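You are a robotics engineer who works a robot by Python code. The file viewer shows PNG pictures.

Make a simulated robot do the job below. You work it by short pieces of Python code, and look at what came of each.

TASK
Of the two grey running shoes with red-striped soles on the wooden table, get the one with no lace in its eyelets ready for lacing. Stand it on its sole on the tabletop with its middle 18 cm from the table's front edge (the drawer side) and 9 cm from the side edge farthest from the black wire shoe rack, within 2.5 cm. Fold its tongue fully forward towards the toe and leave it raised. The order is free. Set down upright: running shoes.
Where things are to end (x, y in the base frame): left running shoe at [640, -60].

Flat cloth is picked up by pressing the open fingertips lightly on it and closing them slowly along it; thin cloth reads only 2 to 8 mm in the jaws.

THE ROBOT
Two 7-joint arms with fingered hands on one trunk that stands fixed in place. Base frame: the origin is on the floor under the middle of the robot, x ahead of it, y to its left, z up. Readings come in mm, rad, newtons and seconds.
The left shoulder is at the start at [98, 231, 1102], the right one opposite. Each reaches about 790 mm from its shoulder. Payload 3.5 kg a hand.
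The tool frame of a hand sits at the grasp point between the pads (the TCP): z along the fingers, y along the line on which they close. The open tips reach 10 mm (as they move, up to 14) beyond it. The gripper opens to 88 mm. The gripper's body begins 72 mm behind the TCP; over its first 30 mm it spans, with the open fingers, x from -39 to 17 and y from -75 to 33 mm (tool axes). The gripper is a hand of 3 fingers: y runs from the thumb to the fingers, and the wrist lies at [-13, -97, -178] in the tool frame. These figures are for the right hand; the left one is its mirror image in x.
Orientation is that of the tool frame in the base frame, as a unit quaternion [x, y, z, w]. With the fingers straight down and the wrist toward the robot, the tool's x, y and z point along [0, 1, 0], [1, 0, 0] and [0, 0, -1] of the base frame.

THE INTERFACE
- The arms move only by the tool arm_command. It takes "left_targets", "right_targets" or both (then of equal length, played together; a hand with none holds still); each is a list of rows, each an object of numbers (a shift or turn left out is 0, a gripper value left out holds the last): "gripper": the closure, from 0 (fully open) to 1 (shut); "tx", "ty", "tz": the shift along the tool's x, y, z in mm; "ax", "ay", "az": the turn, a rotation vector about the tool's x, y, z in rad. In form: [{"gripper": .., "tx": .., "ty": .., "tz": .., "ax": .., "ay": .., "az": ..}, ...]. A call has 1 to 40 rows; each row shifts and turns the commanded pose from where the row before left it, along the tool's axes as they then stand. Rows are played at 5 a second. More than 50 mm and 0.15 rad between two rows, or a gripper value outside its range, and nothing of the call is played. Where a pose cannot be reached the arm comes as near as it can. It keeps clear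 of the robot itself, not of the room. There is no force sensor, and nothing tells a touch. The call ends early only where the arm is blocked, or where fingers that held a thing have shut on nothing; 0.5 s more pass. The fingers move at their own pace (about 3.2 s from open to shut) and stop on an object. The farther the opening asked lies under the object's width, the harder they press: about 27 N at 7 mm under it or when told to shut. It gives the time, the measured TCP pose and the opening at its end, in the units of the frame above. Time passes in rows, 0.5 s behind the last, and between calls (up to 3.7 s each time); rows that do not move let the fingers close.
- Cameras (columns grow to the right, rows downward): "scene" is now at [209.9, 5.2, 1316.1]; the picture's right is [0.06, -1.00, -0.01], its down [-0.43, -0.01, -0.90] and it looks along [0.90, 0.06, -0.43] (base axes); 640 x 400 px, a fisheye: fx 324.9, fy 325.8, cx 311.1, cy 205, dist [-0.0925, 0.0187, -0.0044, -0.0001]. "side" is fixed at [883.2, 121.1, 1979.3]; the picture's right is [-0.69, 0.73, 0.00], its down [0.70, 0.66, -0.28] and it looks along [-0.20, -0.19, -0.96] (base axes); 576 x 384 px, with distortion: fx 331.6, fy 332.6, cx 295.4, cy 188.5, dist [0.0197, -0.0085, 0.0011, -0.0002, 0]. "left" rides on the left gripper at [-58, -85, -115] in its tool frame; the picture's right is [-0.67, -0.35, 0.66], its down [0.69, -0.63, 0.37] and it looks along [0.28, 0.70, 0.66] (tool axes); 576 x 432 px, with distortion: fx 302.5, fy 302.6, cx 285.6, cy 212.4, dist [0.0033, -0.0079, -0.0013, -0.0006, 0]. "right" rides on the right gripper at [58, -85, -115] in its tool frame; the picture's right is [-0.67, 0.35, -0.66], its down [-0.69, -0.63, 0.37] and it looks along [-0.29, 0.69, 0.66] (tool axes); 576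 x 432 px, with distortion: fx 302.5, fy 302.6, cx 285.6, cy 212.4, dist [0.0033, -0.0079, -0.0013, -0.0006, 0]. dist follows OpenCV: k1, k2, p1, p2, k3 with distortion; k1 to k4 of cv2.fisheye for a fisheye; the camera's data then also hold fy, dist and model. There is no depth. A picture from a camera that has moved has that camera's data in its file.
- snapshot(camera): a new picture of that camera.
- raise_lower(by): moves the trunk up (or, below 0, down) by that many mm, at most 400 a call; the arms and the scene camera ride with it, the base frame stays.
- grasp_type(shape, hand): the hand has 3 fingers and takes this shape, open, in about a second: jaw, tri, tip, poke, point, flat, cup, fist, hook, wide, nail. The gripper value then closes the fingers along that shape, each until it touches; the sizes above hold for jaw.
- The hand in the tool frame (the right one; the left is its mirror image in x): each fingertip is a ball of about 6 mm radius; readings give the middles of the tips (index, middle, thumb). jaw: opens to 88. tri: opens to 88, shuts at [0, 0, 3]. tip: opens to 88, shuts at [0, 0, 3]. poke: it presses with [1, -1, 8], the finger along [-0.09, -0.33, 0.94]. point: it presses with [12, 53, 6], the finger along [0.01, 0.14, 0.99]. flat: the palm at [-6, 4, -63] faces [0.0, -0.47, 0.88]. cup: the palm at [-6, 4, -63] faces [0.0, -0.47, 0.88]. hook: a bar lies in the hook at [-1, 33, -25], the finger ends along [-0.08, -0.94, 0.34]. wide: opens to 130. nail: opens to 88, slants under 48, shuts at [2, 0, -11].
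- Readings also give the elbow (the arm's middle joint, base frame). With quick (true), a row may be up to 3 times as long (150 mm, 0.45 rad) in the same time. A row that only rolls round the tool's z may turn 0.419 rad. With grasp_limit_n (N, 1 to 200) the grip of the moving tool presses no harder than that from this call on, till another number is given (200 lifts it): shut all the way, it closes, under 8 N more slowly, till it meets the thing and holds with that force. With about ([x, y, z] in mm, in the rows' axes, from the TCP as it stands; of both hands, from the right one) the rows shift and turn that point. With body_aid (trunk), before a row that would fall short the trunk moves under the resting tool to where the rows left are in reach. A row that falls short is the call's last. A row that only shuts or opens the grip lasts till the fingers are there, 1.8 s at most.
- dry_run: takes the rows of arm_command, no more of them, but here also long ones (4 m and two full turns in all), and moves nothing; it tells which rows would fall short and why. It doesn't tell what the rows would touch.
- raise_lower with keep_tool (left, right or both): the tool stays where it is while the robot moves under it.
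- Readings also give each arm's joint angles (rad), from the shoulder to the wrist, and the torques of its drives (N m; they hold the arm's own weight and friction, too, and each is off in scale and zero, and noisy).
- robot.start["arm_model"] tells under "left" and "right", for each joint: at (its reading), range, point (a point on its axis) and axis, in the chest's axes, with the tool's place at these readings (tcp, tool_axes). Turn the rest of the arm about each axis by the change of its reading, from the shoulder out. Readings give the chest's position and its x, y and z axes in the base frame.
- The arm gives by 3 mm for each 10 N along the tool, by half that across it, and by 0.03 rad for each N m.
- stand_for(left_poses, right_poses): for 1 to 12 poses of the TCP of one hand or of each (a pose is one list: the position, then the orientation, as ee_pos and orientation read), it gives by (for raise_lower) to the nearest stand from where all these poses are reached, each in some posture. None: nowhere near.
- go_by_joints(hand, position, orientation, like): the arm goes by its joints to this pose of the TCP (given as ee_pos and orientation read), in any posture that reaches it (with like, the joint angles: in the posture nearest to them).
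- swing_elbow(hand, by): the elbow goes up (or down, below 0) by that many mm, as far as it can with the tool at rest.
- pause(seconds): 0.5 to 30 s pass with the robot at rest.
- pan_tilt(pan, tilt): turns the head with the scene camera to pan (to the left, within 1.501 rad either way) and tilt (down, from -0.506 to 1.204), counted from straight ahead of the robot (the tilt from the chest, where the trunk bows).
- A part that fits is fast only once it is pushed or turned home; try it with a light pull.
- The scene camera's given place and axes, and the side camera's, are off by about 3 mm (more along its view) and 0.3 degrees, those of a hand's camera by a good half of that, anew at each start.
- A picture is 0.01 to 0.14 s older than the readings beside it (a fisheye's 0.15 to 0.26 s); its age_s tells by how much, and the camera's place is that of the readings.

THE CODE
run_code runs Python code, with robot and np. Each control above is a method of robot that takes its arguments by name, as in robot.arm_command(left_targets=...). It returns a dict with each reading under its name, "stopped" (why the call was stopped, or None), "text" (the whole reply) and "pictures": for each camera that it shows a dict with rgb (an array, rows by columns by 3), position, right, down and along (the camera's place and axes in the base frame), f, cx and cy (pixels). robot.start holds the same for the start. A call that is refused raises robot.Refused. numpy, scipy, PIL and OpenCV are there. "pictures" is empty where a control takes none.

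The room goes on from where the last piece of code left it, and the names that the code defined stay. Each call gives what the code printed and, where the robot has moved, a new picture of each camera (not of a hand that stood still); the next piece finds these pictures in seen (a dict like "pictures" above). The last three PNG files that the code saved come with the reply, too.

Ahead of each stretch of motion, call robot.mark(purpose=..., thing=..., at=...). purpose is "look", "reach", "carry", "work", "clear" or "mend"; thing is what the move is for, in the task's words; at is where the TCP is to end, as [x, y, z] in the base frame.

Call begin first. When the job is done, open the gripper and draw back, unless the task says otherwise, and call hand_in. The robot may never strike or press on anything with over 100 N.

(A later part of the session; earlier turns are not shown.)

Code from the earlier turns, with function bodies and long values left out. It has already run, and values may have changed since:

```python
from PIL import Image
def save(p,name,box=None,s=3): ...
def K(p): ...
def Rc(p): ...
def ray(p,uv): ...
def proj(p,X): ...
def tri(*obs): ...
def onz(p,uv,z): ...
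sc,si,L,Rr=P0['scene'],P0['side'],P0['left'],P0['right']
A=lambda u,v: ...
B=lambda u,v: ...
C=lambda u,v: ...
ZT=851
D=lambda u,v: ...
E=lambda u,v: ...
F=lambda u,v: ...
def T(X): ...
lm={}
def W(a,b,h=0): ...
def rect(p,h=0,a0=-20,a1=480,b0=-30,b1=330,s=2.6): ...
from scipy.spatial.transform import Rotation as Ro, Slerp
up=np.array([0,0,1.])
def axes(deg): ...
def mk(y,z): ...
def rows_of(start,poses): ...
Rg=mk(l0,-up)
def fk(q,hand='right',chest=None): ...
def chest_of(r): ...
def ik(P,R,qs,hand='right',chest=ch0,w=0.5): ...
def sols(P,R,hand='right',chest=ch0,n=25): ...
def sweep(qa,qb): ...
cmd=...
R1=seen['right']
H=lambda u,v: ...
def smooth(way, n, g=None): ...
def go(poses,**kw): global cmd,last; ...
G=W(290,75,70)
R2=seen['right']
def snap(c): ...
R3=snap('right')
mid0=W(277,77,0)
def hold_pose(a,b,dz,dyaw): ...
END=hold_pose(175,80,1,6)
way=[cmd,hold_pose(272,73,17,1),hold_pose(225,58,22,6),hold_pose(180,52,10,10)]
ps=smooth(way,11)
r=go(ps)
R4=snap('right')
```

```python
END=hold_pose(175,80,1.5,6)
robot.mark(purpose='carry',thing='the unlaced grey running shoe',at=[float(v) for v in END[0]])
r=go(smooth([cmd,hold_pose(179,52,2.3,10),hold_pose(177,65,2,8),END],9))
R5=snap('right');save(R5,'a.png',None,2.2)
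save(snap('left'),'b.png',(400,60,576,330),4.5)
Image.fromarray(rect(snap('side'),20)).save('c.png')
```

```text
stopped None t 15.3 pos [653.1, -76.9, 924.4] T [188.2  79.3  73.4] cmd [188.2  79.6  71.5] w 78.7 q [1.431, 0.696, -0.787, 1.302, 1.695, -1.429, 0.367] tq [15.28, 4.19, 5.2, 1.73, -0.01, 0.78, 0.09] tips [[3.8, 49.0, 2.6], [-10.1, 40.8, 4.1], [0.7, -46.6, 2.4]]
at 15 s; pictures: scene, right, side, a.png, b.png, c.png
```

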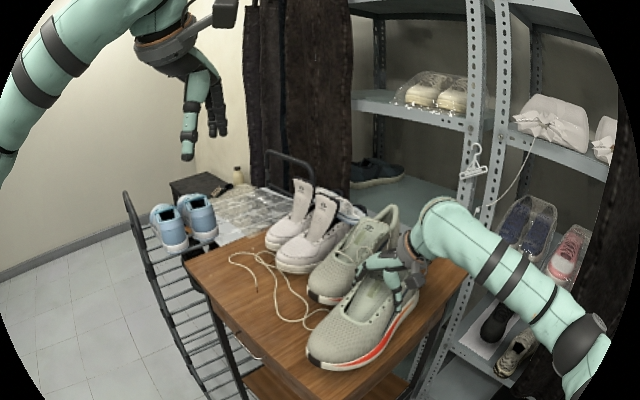

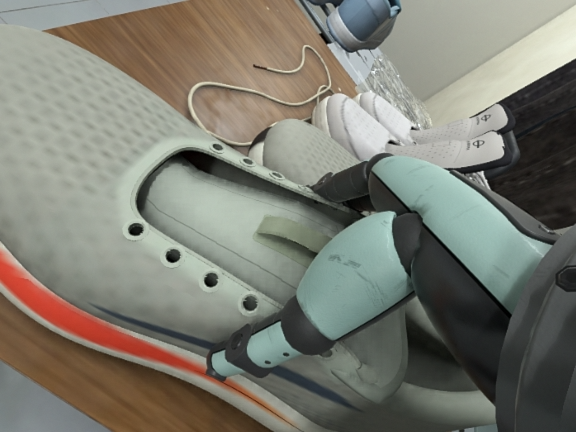

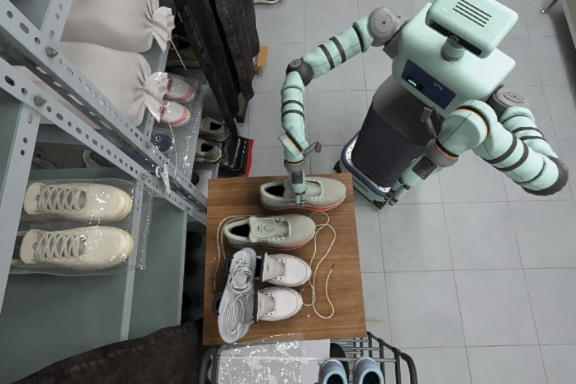

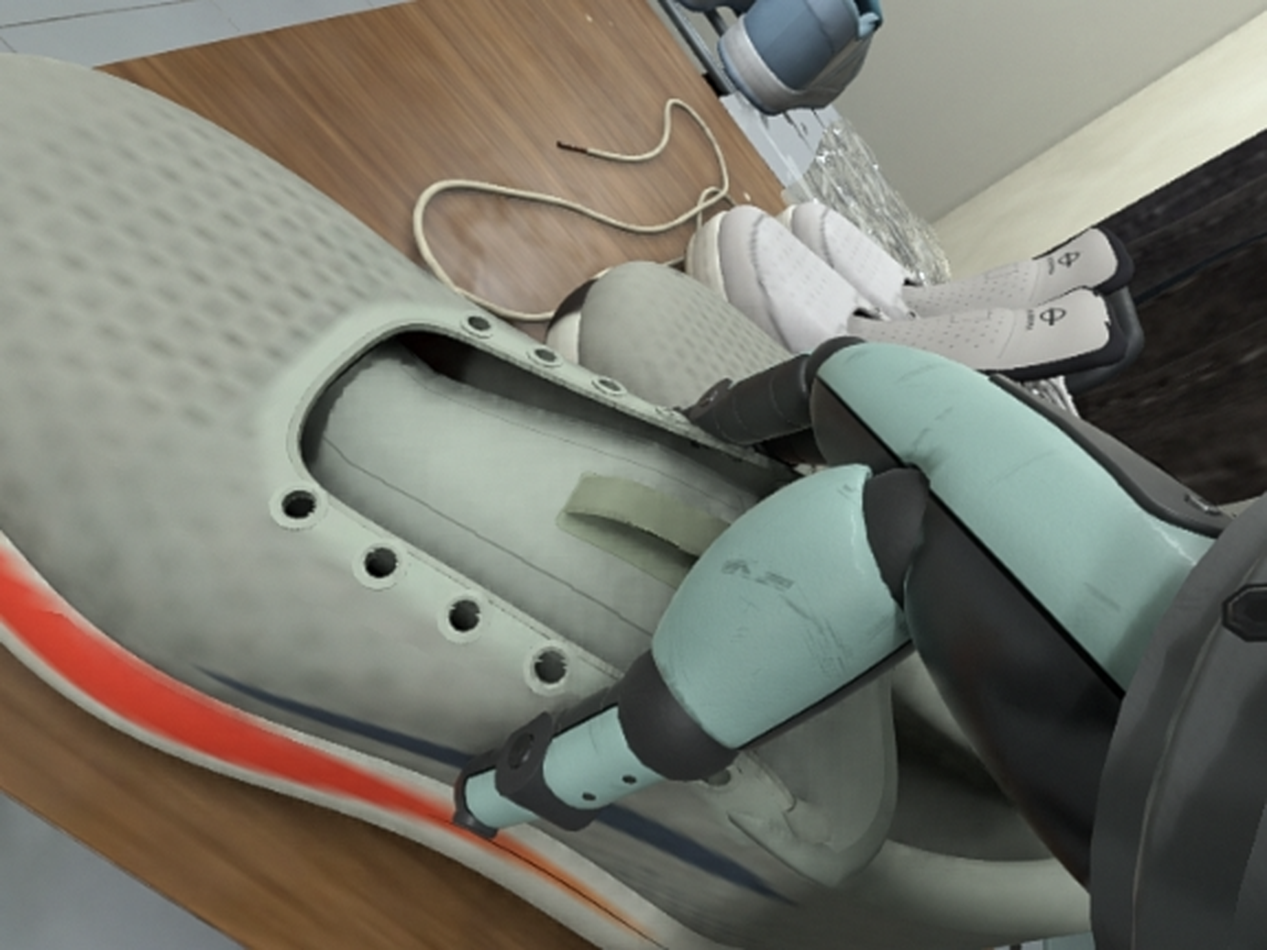

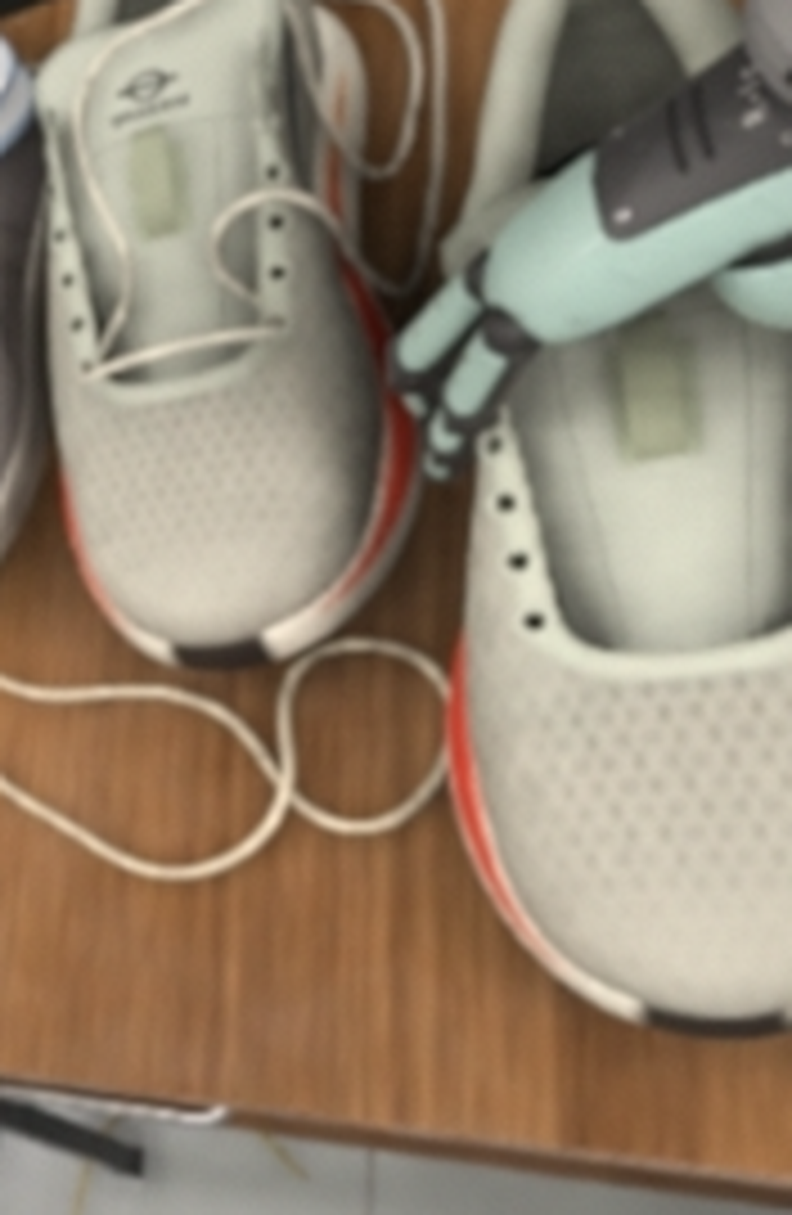

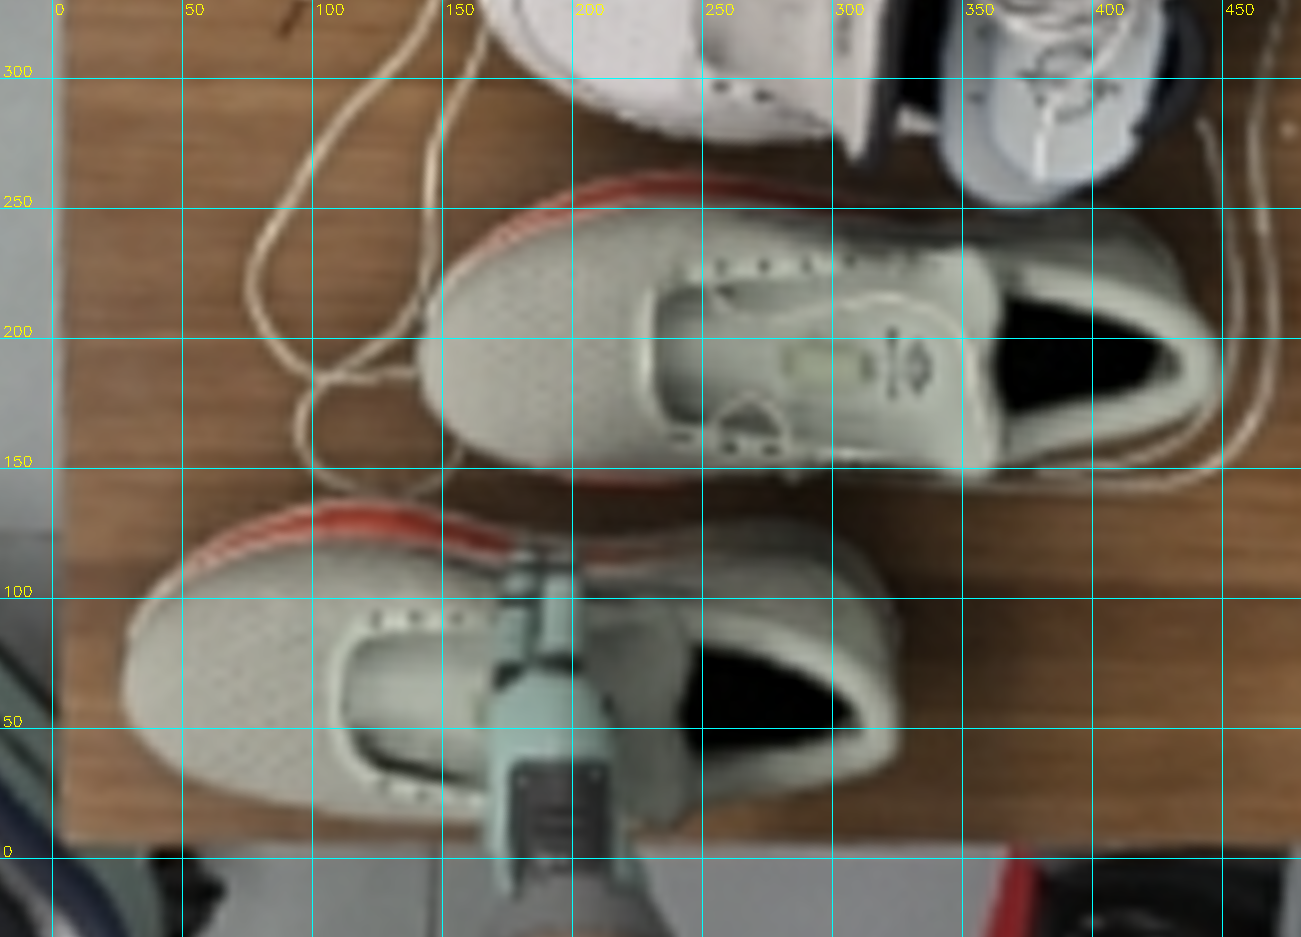

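```python
h1,l1=axes(2)
def Rt(deg):
    t=np.radians(deg);return mk(h1*np.cos(t)+up*np.sin(t),h1*np.sin(t)-up*np.cos(t))
HV=W(238,84,188)
p,Rn=cmd
ps=[(p,Rn,0.23)]+smooth([cmd,(p+up*72,Rn),(W(205,82,185),Slerp([0,1],Ro.concatenate([Rn,Rt(25)]))(0.25)),(HV,Rt(25))],22,0.23)
print(max(np.linalg.norm([x['ax'],x['ay'],x['az']]) for x in rows_of(cmd,ps)))
d=robot.dry_run(right_targets=rows_of(cmd,ps));print(d['text'])
if d['text'].startswith('every'):
    robot.mark(purpose='reach',thing="the shoe's tongue",at=[float(v) for v in HV])
    r=go(ps)
    r=robot.grasp_type(shape='hook',hand='right');print(r['right_fingertips'],r['right_grip_width'])
    R6=snap('right');save(R6,'a.png',None,2.2)
    S6=snap('scene');save(S6,'b.png',(260,160,480,400),5)
    I6=snap('side');save(I6,'c.png',(230,140,370,250),9)
```

```text
0.13197745538887748
every row is in reach
right fingertips at the last pose, as now bent (base frame): [[729.0, -135.0, 1058.0], [715.0, -141.0, 1053.0], [662.0, -79.0, 1017.0]]
stopped None t 22.6 pos [694.3, -107.4, 1039.4] T [239.   86.  188.4] cmd [238.1  84.3 188. ] w 98.4 q [1.805, 0.506, -1.131, 1.208, 1.36, -2.379, 2.435] tq [16.72, 3.78, 5.09, -0.04, -0.48, -0.32, 0.1] tips [[5.1, 56.0, -2.1], [-8.5, 56.0, -0.7], [0.5, -57.3, -2.0]]
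[[6.8, 28.9, -12.8], [-9.4, 33.3, -6.1], [41.4, 40.8, -36.2]] 39.9
at 24 s; pictures: scene, right, side, a.png, b.png, c.png
```

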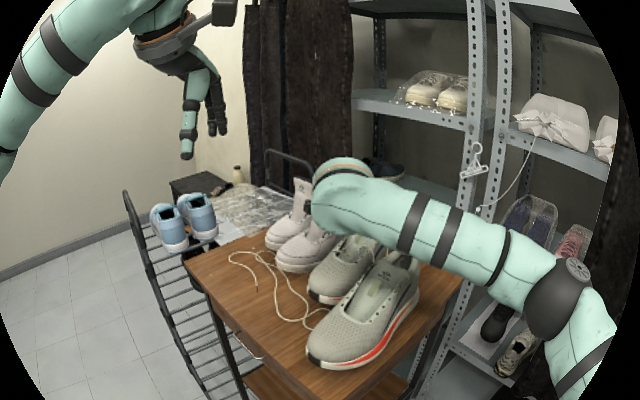

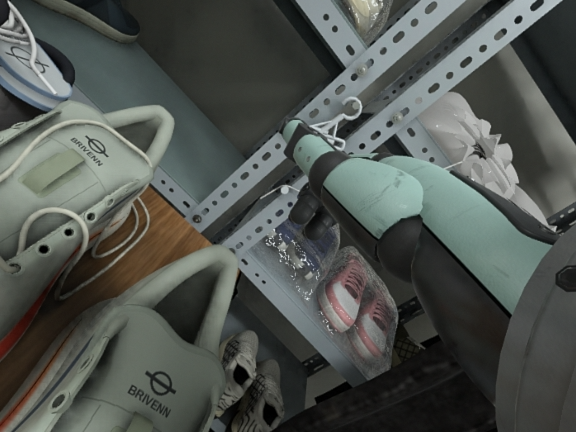

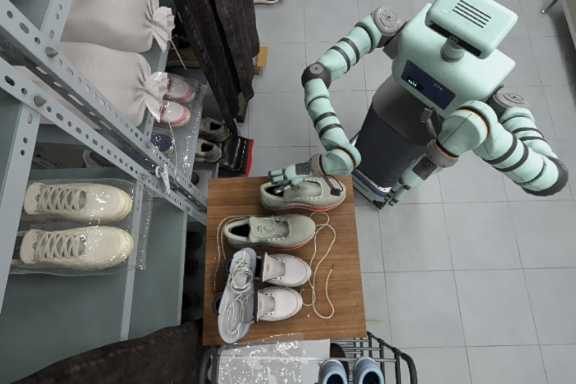

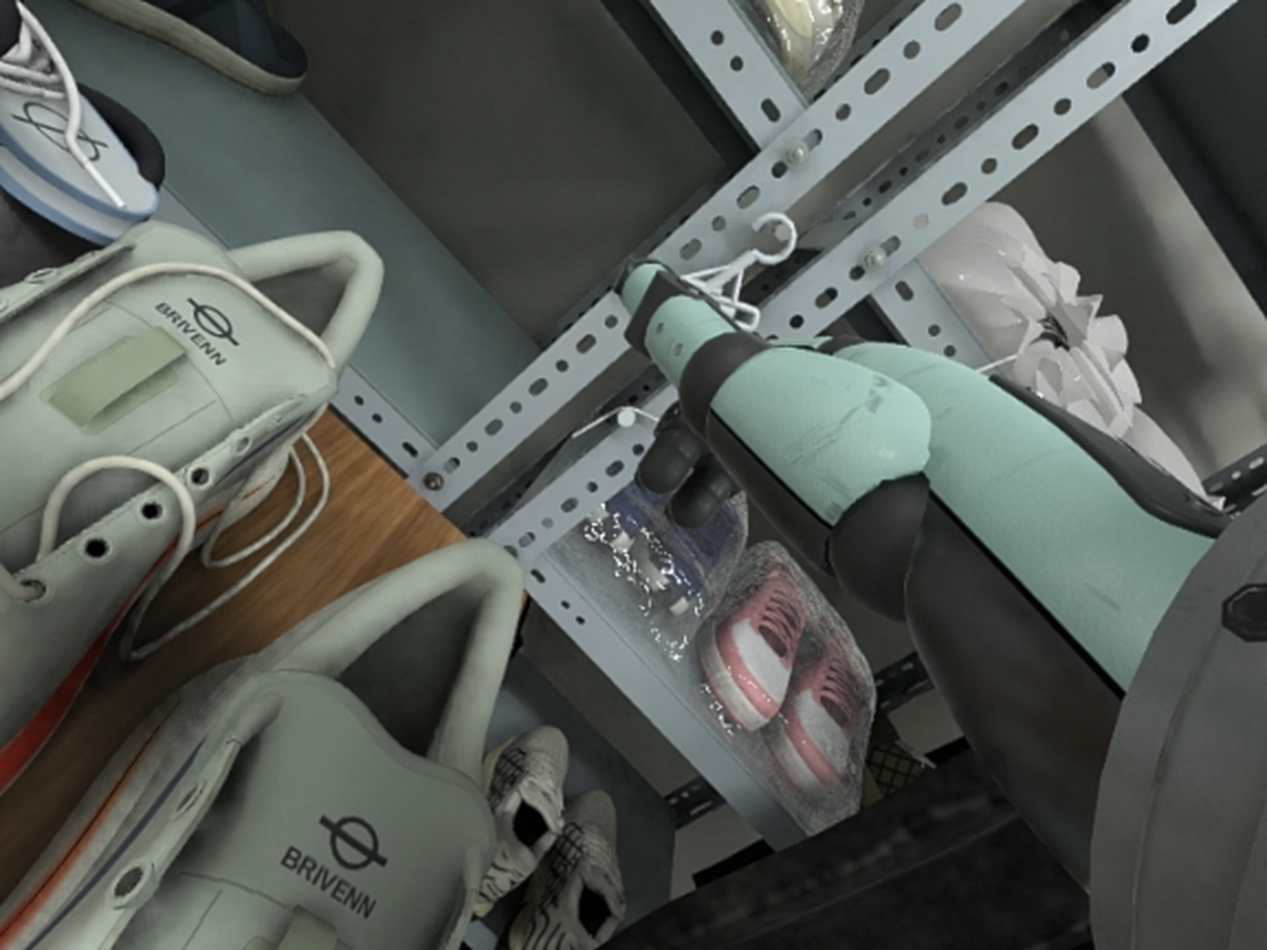

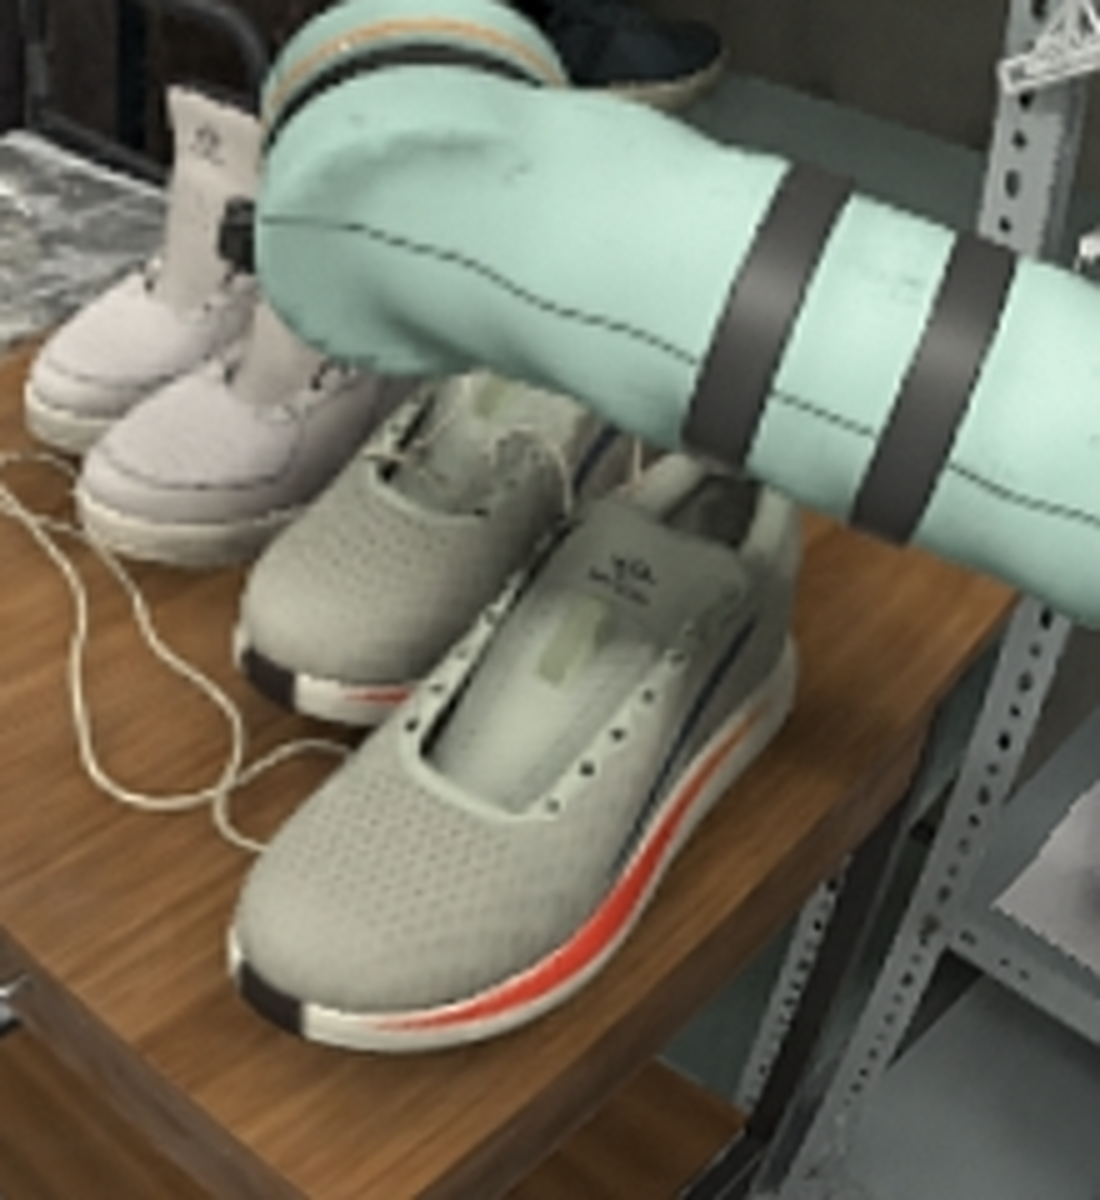

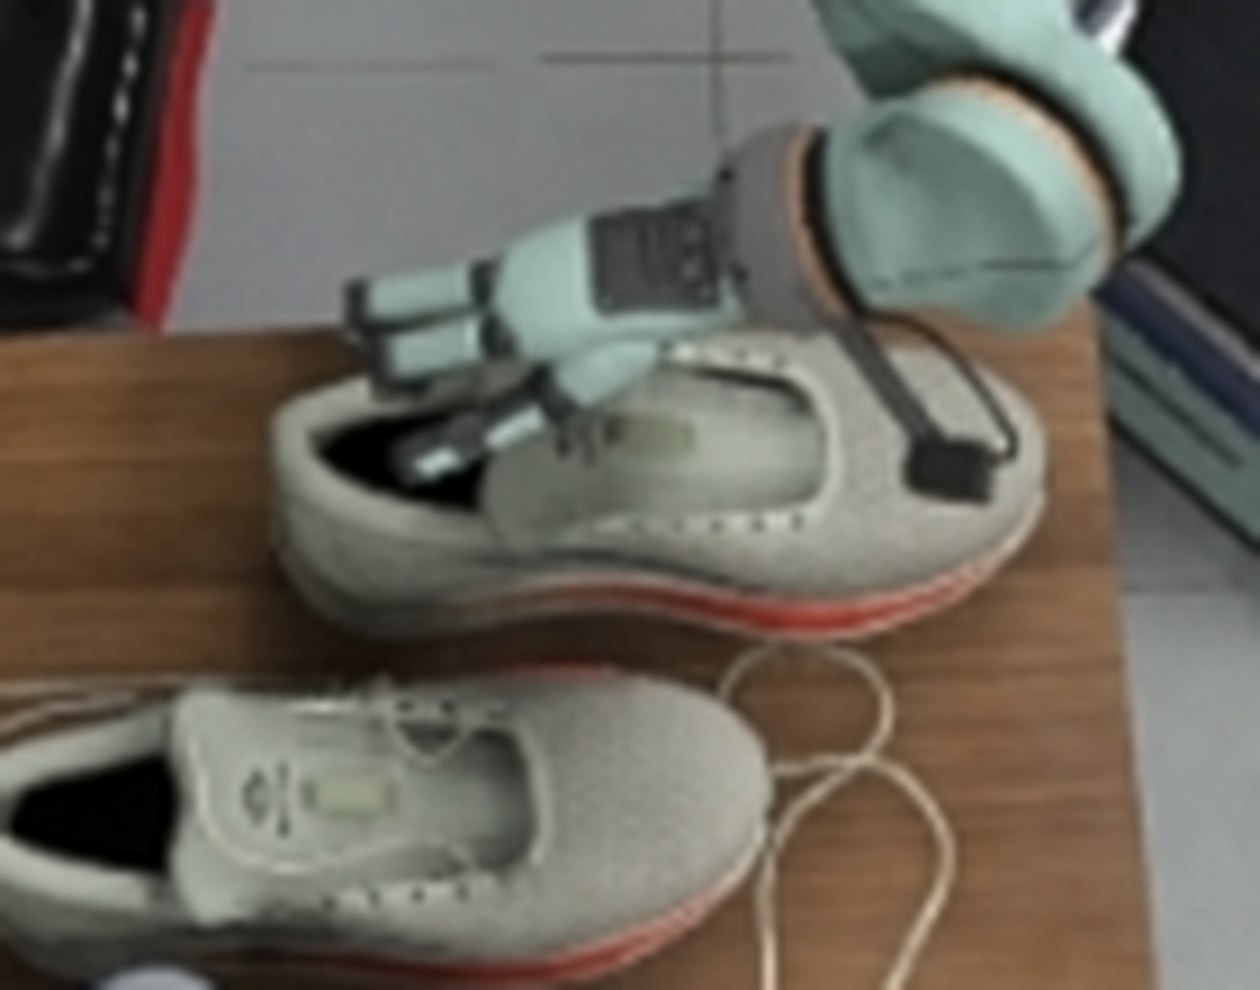

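```python
a6=lambda u,v:(u/2.2-.5,v/2.2-.5)
b6=lambda u,v:(260+u/5-.5,160+v/5-.5)
c6=lambda u,v:(230+u/9-.5,140+v/9-.5)
for n,obs in dict(logo=[(R6,a6(353,841)),(S6,b6(634,570)),(I6,c6(562,432))],
  heeltop=[(R6,a6(497,552)),(I6,c6(285,420))],
  heelin=[(R6,a6(478,575)),(I6,c6(312,437))],
  earL=[(R6,a6(285,673)),(I6,c6(492,525)),(S6,b6(605,502))],
  eyeL1=[(S6,b6(412,724)),(I6,c6(797,521))],
  eyeR1=[(S6,b6(552,806)),(I6,c6(782,362))],
  eyeL5=[(R6,a6(130,882)),(I6,c6(636,526))],
  ).items():
    X,e=tri(*obs); print(n,X,T(X),e)
for z in (114,118): print('notch',z,T(onz(R6,a6(392,738),ZT+z)),'earR',T(onz(R6,a6(480,795),ZT+z)))
for uv in [(480,507),(420,497),(360,475),(325,452),(360,420),(420,412),(480,470)]: print(uv,T(onz(I6,c6(*uv),ZT+112)))
Image.fromarray(rect(si,115,a0=300,a1=440,b0=10,b1=140,s=7)).save('a.png')
L6=snap('left');save(L6,'b.png',(400,0,576,330),4)
```

```text
logo [672.  -94.9 961.1] [214.3  79.5 110.1] [array([ 3.6, -0.4]), array([-0.9,  0.5]), array([-0.2,  0.1])]
heeltop [ 743.6 -158.4  985.6] [309.9  83.7 134.6] [array([6.3, 3.7]), array([-0. ,  1.8])]
heelin [ 738.8 -150.7  978.7] [301.1  85.9 127.7] [array([4. , 2.4]), array([-0. ,  1.1])]
earL [714.7 -88.2 961.2] [240.3 114.  110.2] [array([7.5, 0.8]), array([-0.2,  0.6]), array([-1.3,  0.6])]
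eyeL1 [629.4 -16.7 925.9] [129.3 106.   74.9] [array([-0.,  0.]), array([-0., -0.])]
eyeR1 [588.  -62.4 925.4] [131.3  44.4  74.4] [array([-0.4,  0.1]), array([-0.2, -0.2])]
eyeL5 [677.  -52.6 951.5] [188.4 113.3 100.5] [array([3.2, 0.7]), array([0.1, 0.4])]
notch 114 [238.6  85.6 114. ] earR [241.8  54.5 114. ]
notch 118 [235.1  87.  118. ] earR [238.1  56.9 118. ]
(480, 507) [243.6 105.8 112. ]
(420, 497) [264.6 101.3 112. ]
(360, 475) [285.6  92.3 112. ]
(325, 452) [297.8  83.3 112. ]
(360, 420) [285.1  72.  112. ]
(420, 412) [263.7  70.  112. ]
(480, 470) [243.1  92.3 112. ]
at 24 s; pictures: a.png, b.png
```

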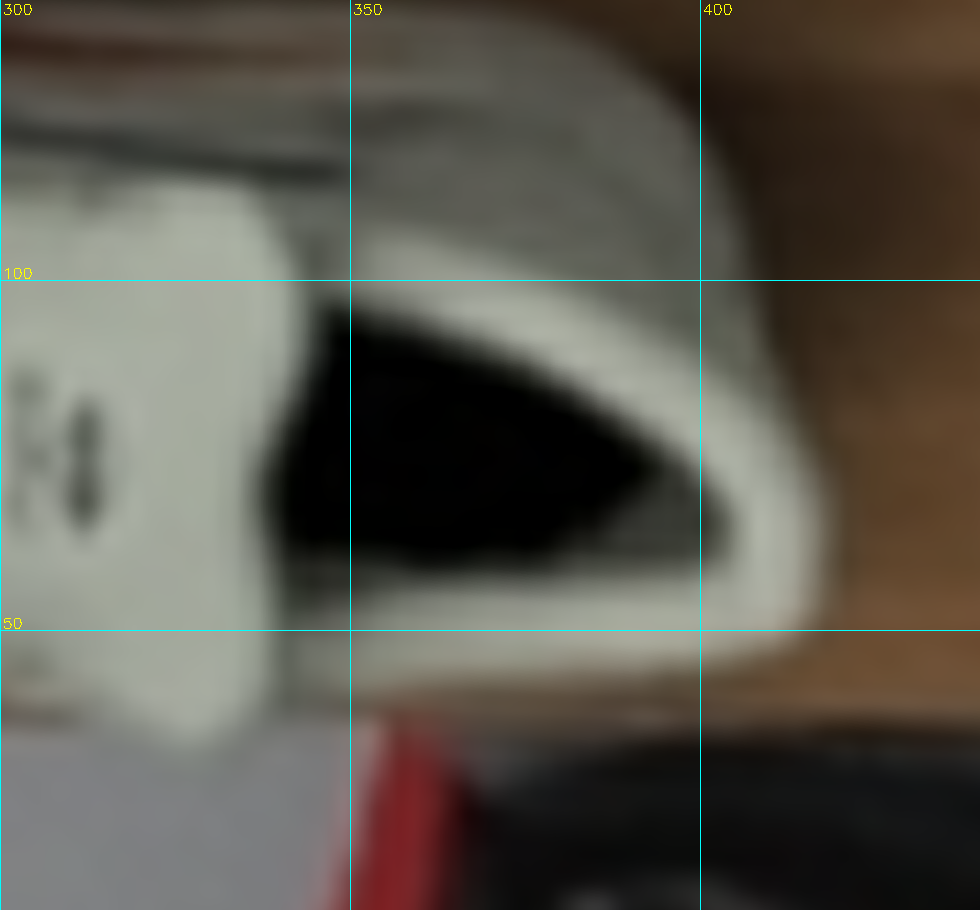

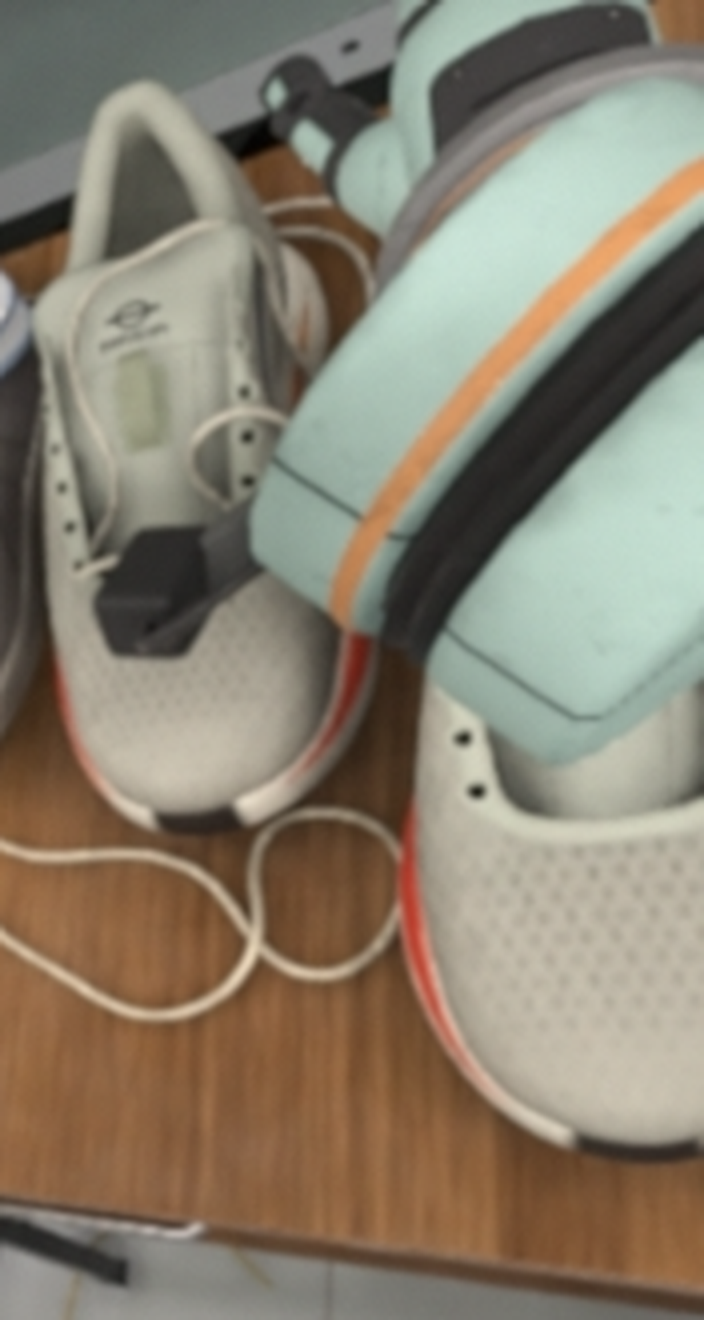

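```python
for n,uv,zs in [('logo',(353,841),(110,113,116)),('heelin',(478,575),(127,131)),('heeltop',(497,552),(135,138)),('eyeL5',(130,882),(102,104.5)),('collarL',(338,678),(104,110)),('collarR',(428,752),(104,110))]:
    print(n,[T(onz(R6,a6(*uv),ZT+z)) for z in zs])
for n,uv in [('oEye4',(198,476)),('oEye5',(240,443))]:
    print(n,T(lm[n]),T(onz(R6,a6(*uv),lm[n][2])))
X,e=tri((R1,H(585,425)),(R2,(181,153)));print('root',T(X),e)
X,e=tri((R1,H(497,535)),(R2,(153,191)));print('root stitch',T(X),e)
Pm,Rm=np.array(r['right_ee_pos']),Ro.from_quat(r['right_orientation'])
tips=Pm+Rm.apply(r['right_fingertips']);print([T(t) for t in tips]);print((proj(I6,tips)+.5-[230,140])*9,(proj(R6,tips)+.5)*2.2)
print(r['right_ee_pos'],r['right_orientation'],(Rm.inv()*cmd[1]).as_rotvec())
save(R2,'a.png',(100,100,420,420),4)
```

```text
logo [array([213.1,  81.1, 110. ]), array([211. ,  82.3, 113. ]), array([208.9,  83.5, 116. ])]
heelin [array([300.9,  89.4, 127. ]), array([295. ,  90.9, 131. ])]
heeltop [array([306.9,  90. , 135. ]), array([302. ,  91.2, 138. ])]
eyeL5 [array([187.3, 114.9, 102. ]), array([186. , 115.2, 104.5])]
collarL [array([252.4, 104.3, 104. ]), array([246.8, 105.6, 110. ])]
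collarR [array([251.6,  69.9, 104. ]), array([246. ,  72.6, 110. ])]
oEye4 [284.1 167.5 102.1] [279.4 171.6 102.1]
oEye5 [297.5 165.  111.4] [291.2 171.4 111.4]
root [223.9 105.1  58.1] [array([-2.9, -0.3]), array([4.9, 1.1])]
root stitch [224.1  71.9  63.8] [array([0.5, 0. ]), array([-0.9, -0.1])]
[array([257.9,  92.6, 211.8]), array([265.2,  76.7, 207.6]), array([257.6, 127.3, 238. ])]
[[422.99768736 388.06051769]
 [399.57660677 345.85488145]
 [422.52061827 469.66215543]] [[654.95376768 471.99882979]
 [683.60286487 512.73360865]
 [641.13663171 290.00273934]]
[692.4, -107.0, 1039.0] [0.892, 0.397, 0.087, 0.198] [-0.00036043  0.00174774  0.00099369]
at 24 s; pictures: a.png
```

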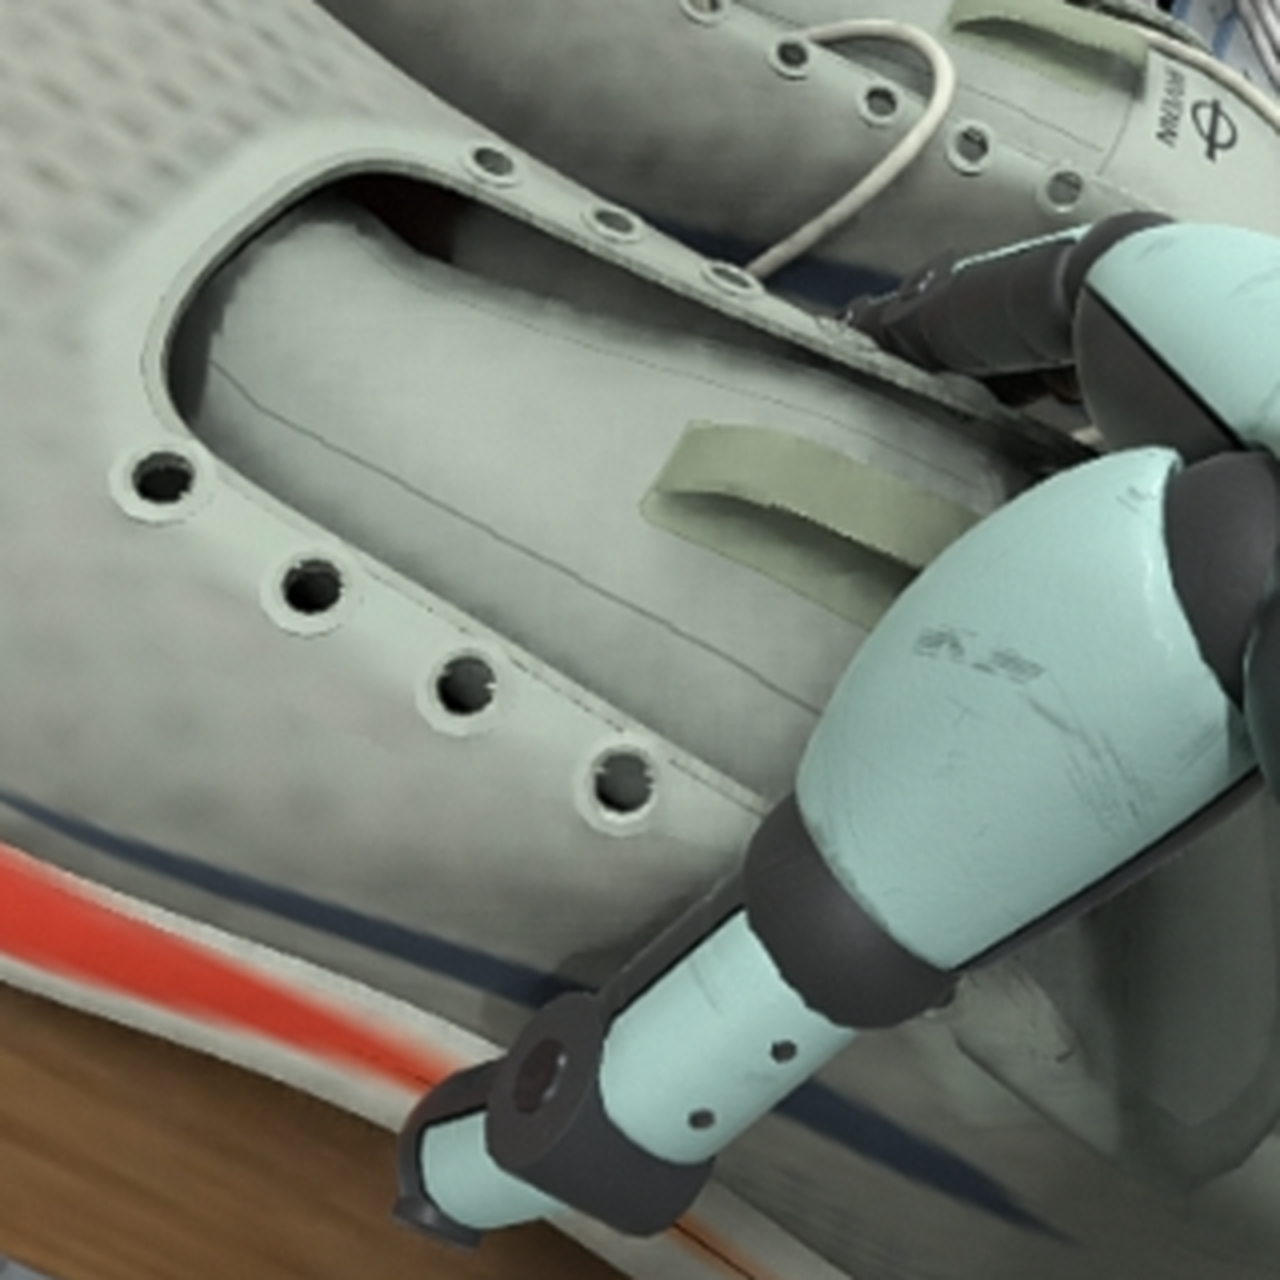

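```python
Ft=np.array([-1.3,31.1,-9.5])
def fp(a,z,tilt=15,b=None,roll=4):
    R=Ro.from_rotvec(h1*np.radians(roll))*Rt(tilt)
    if b is None: b=86+(a-252)*0.06
    return (W(a,b,z)-R.apply(Ft),R)
ins=smooth([cmd,fp(256,140),fp(253,110),fp(249,98),fp(242,94)],13)
arc=smooth([ins[-1][:2],fp(227,120),fp(204,143),fp(178,158,12),fp(130,172,8),fp(80,165,0)],16)
d=robot.dry_run(right_targets=rows_of(cmd,ins+arc));print(d['text'])
if d['text'].startswith('every'):
    robot.mark(purpose='reach',thing="the shoe's tongue",at=[float(v) for v in ins[-1][0]])
    r=go(ins)
    R7=snap('right');save(R7,'a.png',None,2.2)
    S7=snap('scene');save(S7,'b.png',(260,160,480,400),5)
    I7=snap('side');save(I7,'c.png',(230,140,370,250),9)
```

```text
every row is in reach
right fingertips at the last pose, as now bent (base frame): [[577.0, 3.0, 1020.0], [570.0, -12.0, 1013.0], [608.0, 19.0, 1046.0]]
stopped None t 27.2 pos [676.6, -90.1, 927.5] T [214.2  86.1  76.5] cmd [214.4  87.2  76.9] w 39.9 q [1.634, 0.496, -1.152, 1.286, 1.326, -2.231, 2.541] tq [16.16, 3.46, 5.61, 0.27, -0.42, -0.22, 0.02] tips [[7.1, 27.9, -12.6], [-9.0, 31.6, -9.2], [42.5, 40.0, -34.7]]
at 27 s; pictures: scene, right, side, a.png, b.png, c.png
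```

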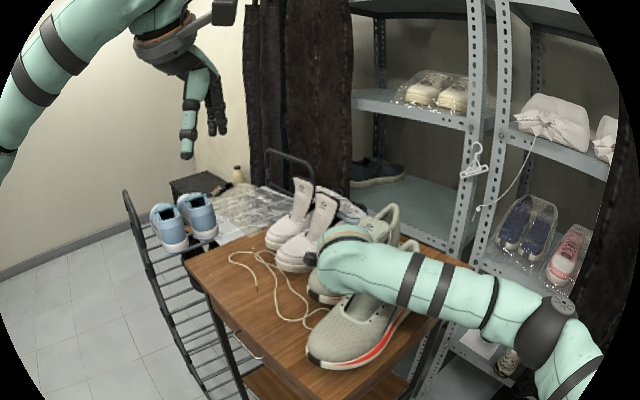

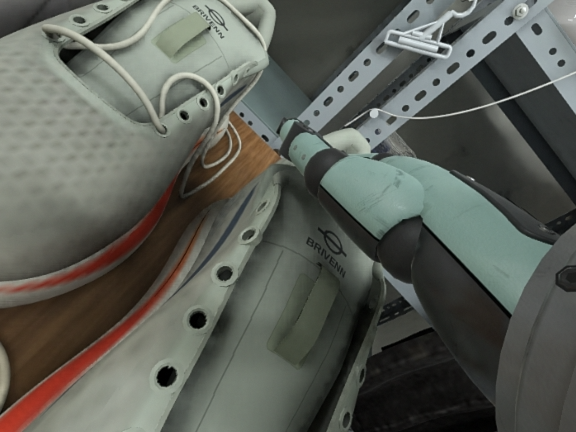

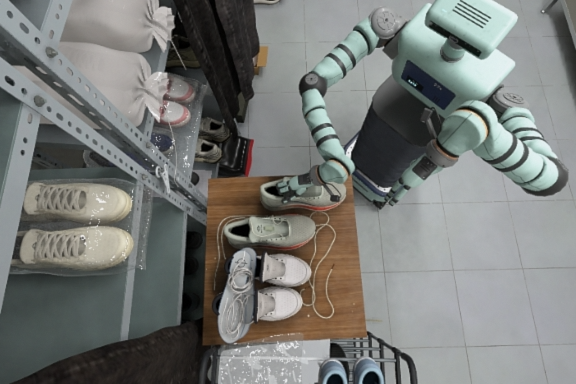

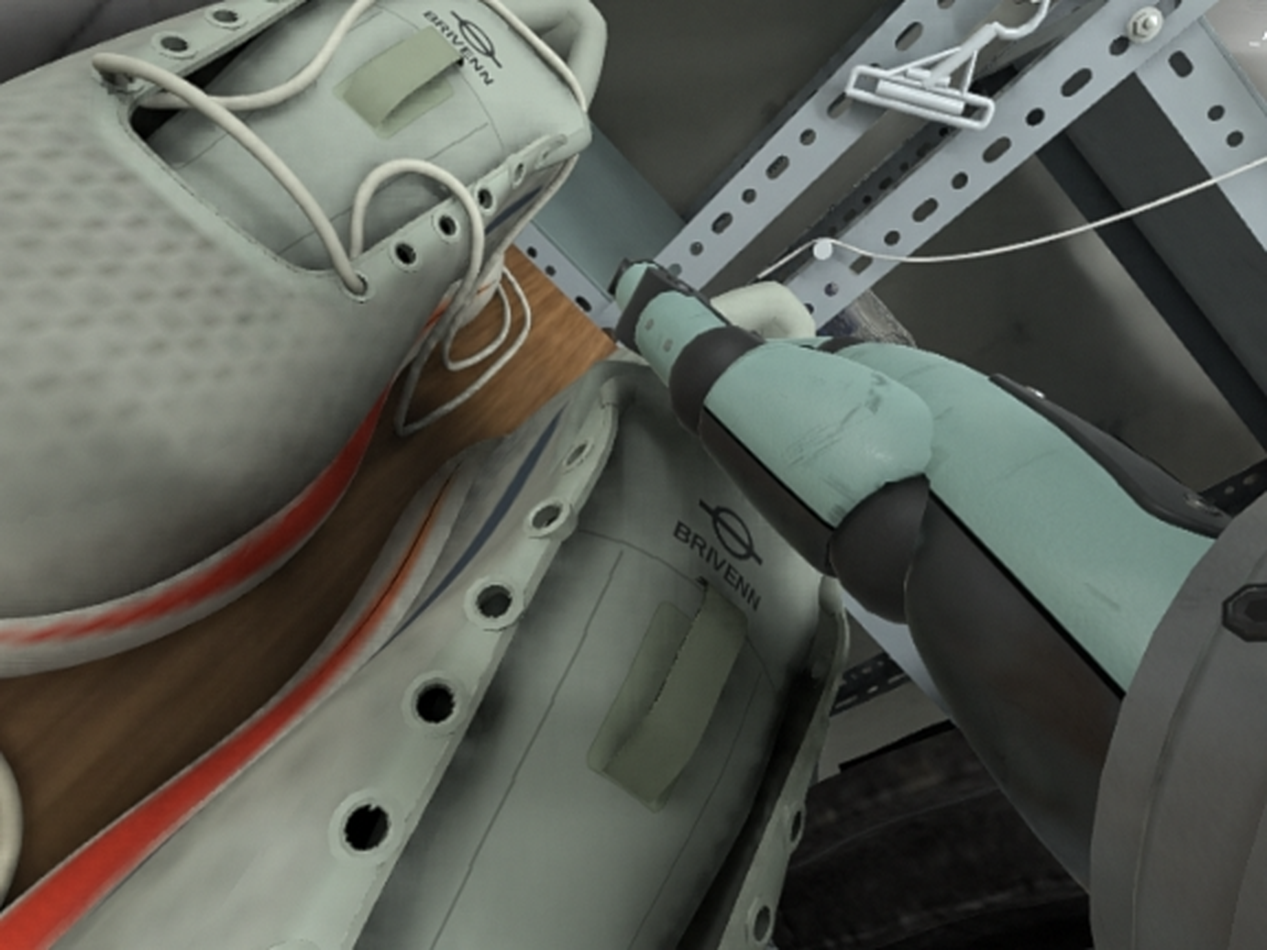

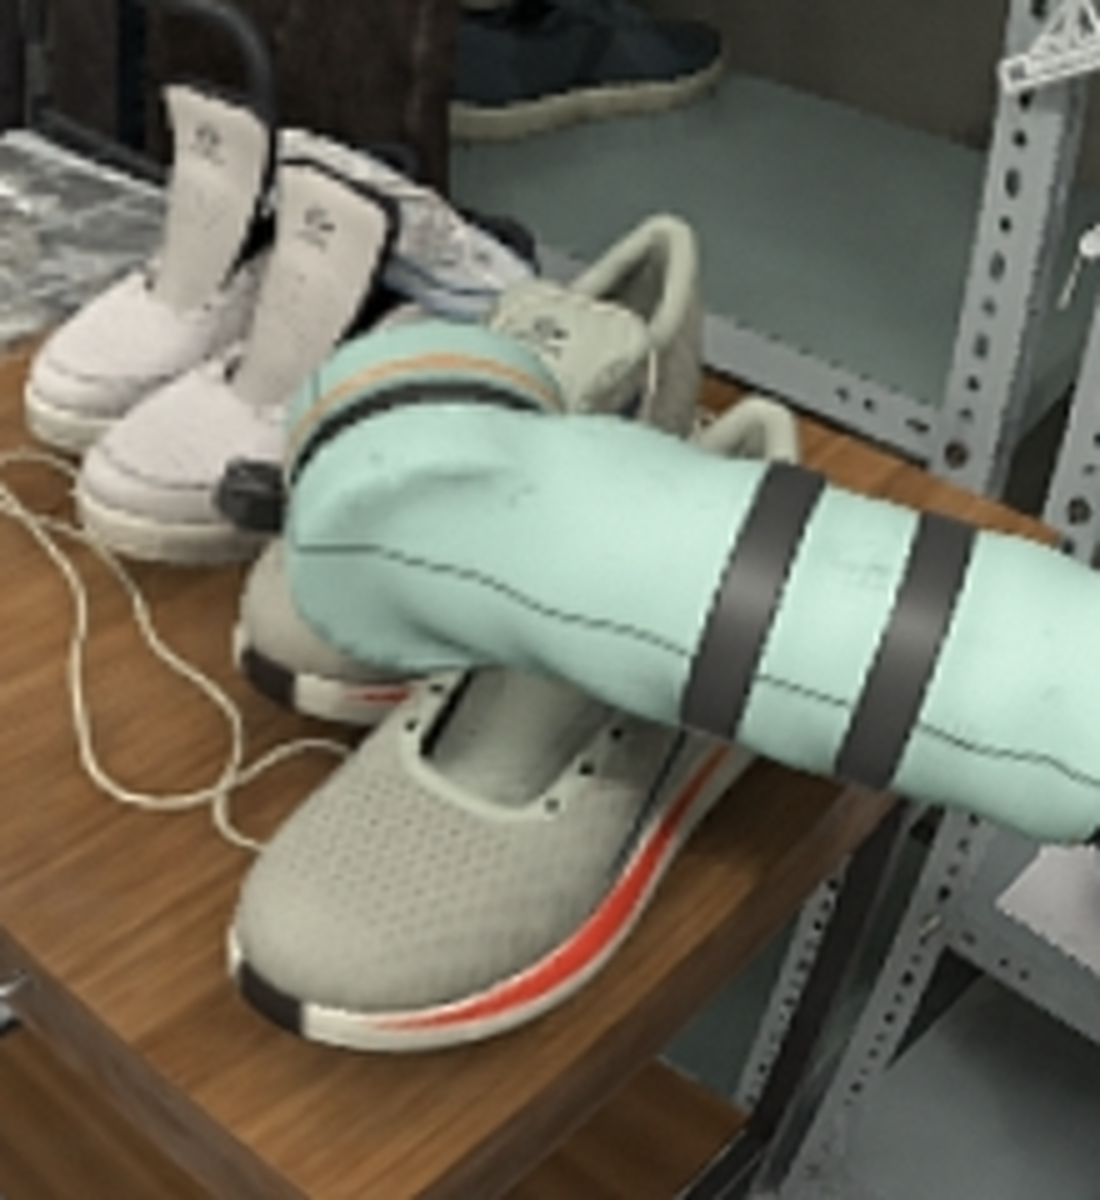

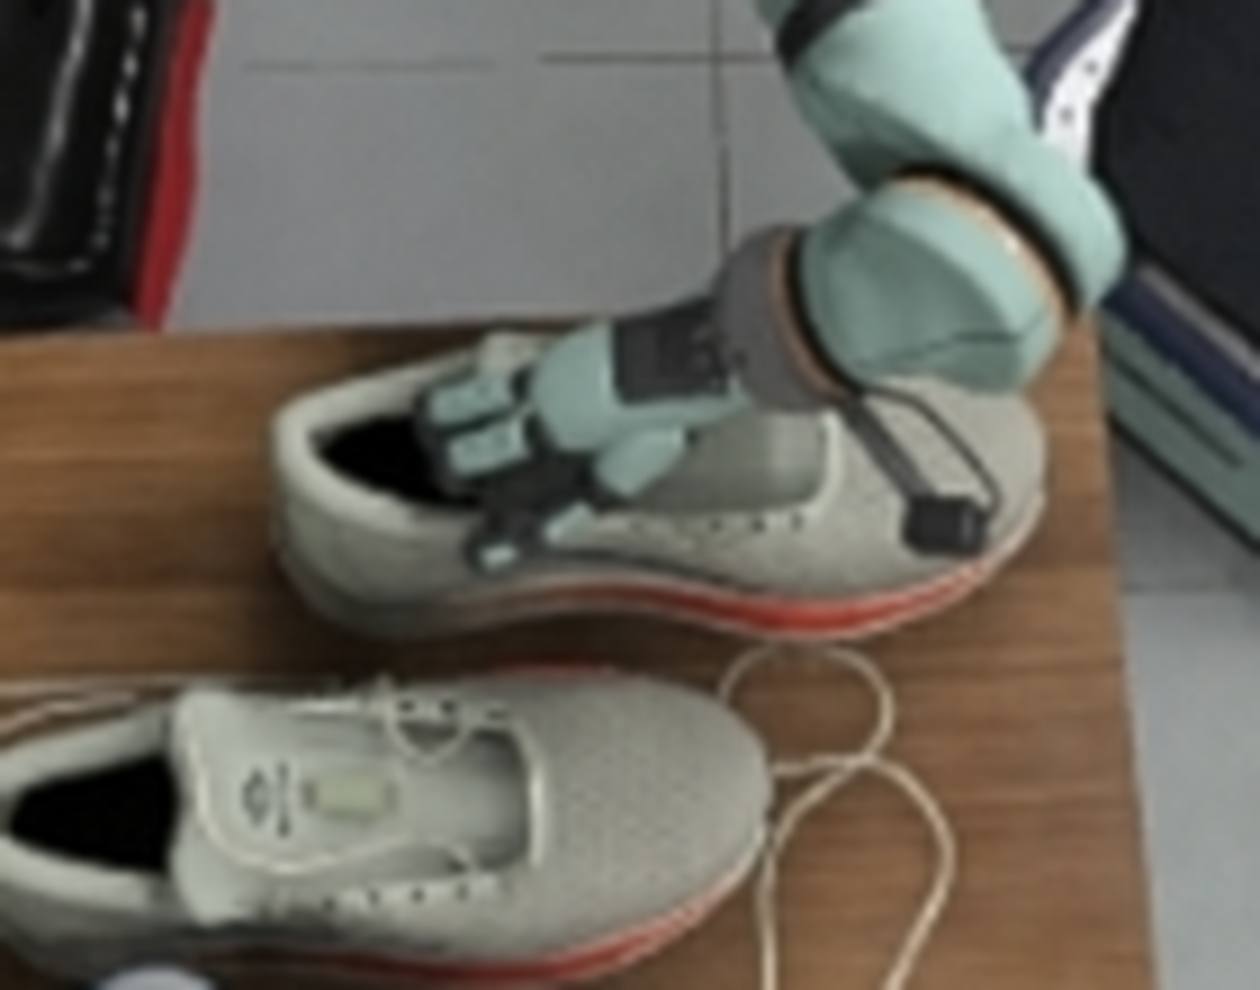

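```python
def onmid(p,uv,off=0):
    o,d=ray(p,uv);n=axes(3.4)[1];c=W(213,82+off,0)
    return T(o+d*((c-o)@n)/(d@n))
print('logo',onmid(R6,a6(353,841)),onmid(R7,a6(731,532)), T(tri((R6,a6(353,841)),(R7,a6(731,532)))[0]))
print('eyeL5',T(tri((R6,a6(130,882)),(R7,a6(546,517)))[0]))
arc=smooth([cmd,fp(237,103),fp(226,120),fp(202,144)],10)
robot.mark(purpose='work',thing="the shoe's tongue",at=[float(v) for v in arc[-1][0]])
r=go(arc)
R8=snap('right');save(R8,'a.png',None,2.2)
S8=snap('scene');save(S8,'b.png',(260,160,480,400),5)
I8=snap('side');save(I8,'c.png',(230,140,370,250),9)
```

```text
logo [211.2  82.1 112.6] [209.4  82.  111.9] [212.8  80.9 110.2]
eyeL5 [187.7 114.3 101.1]
stopped None t 29.6 pos [646.4, -63.8, 978.2] T [174.2  84.  127.2] cmd [174.4  84.7 126.9] w 39.9 q [1.717, 0.485, -1.115, 1.375, 1.576, -2.499, 2.744] tq [16.28, 3.42, 5.67, 0.22, -0.44, -0.23, 0.02] tips [[7.1, 27.9, -12.6], [-9.0, 31.6, -9.2], [42.5, 40.0, -34.7]]
at 30 s; pictures: scene, right, side, a.png, b.png, c.png
```

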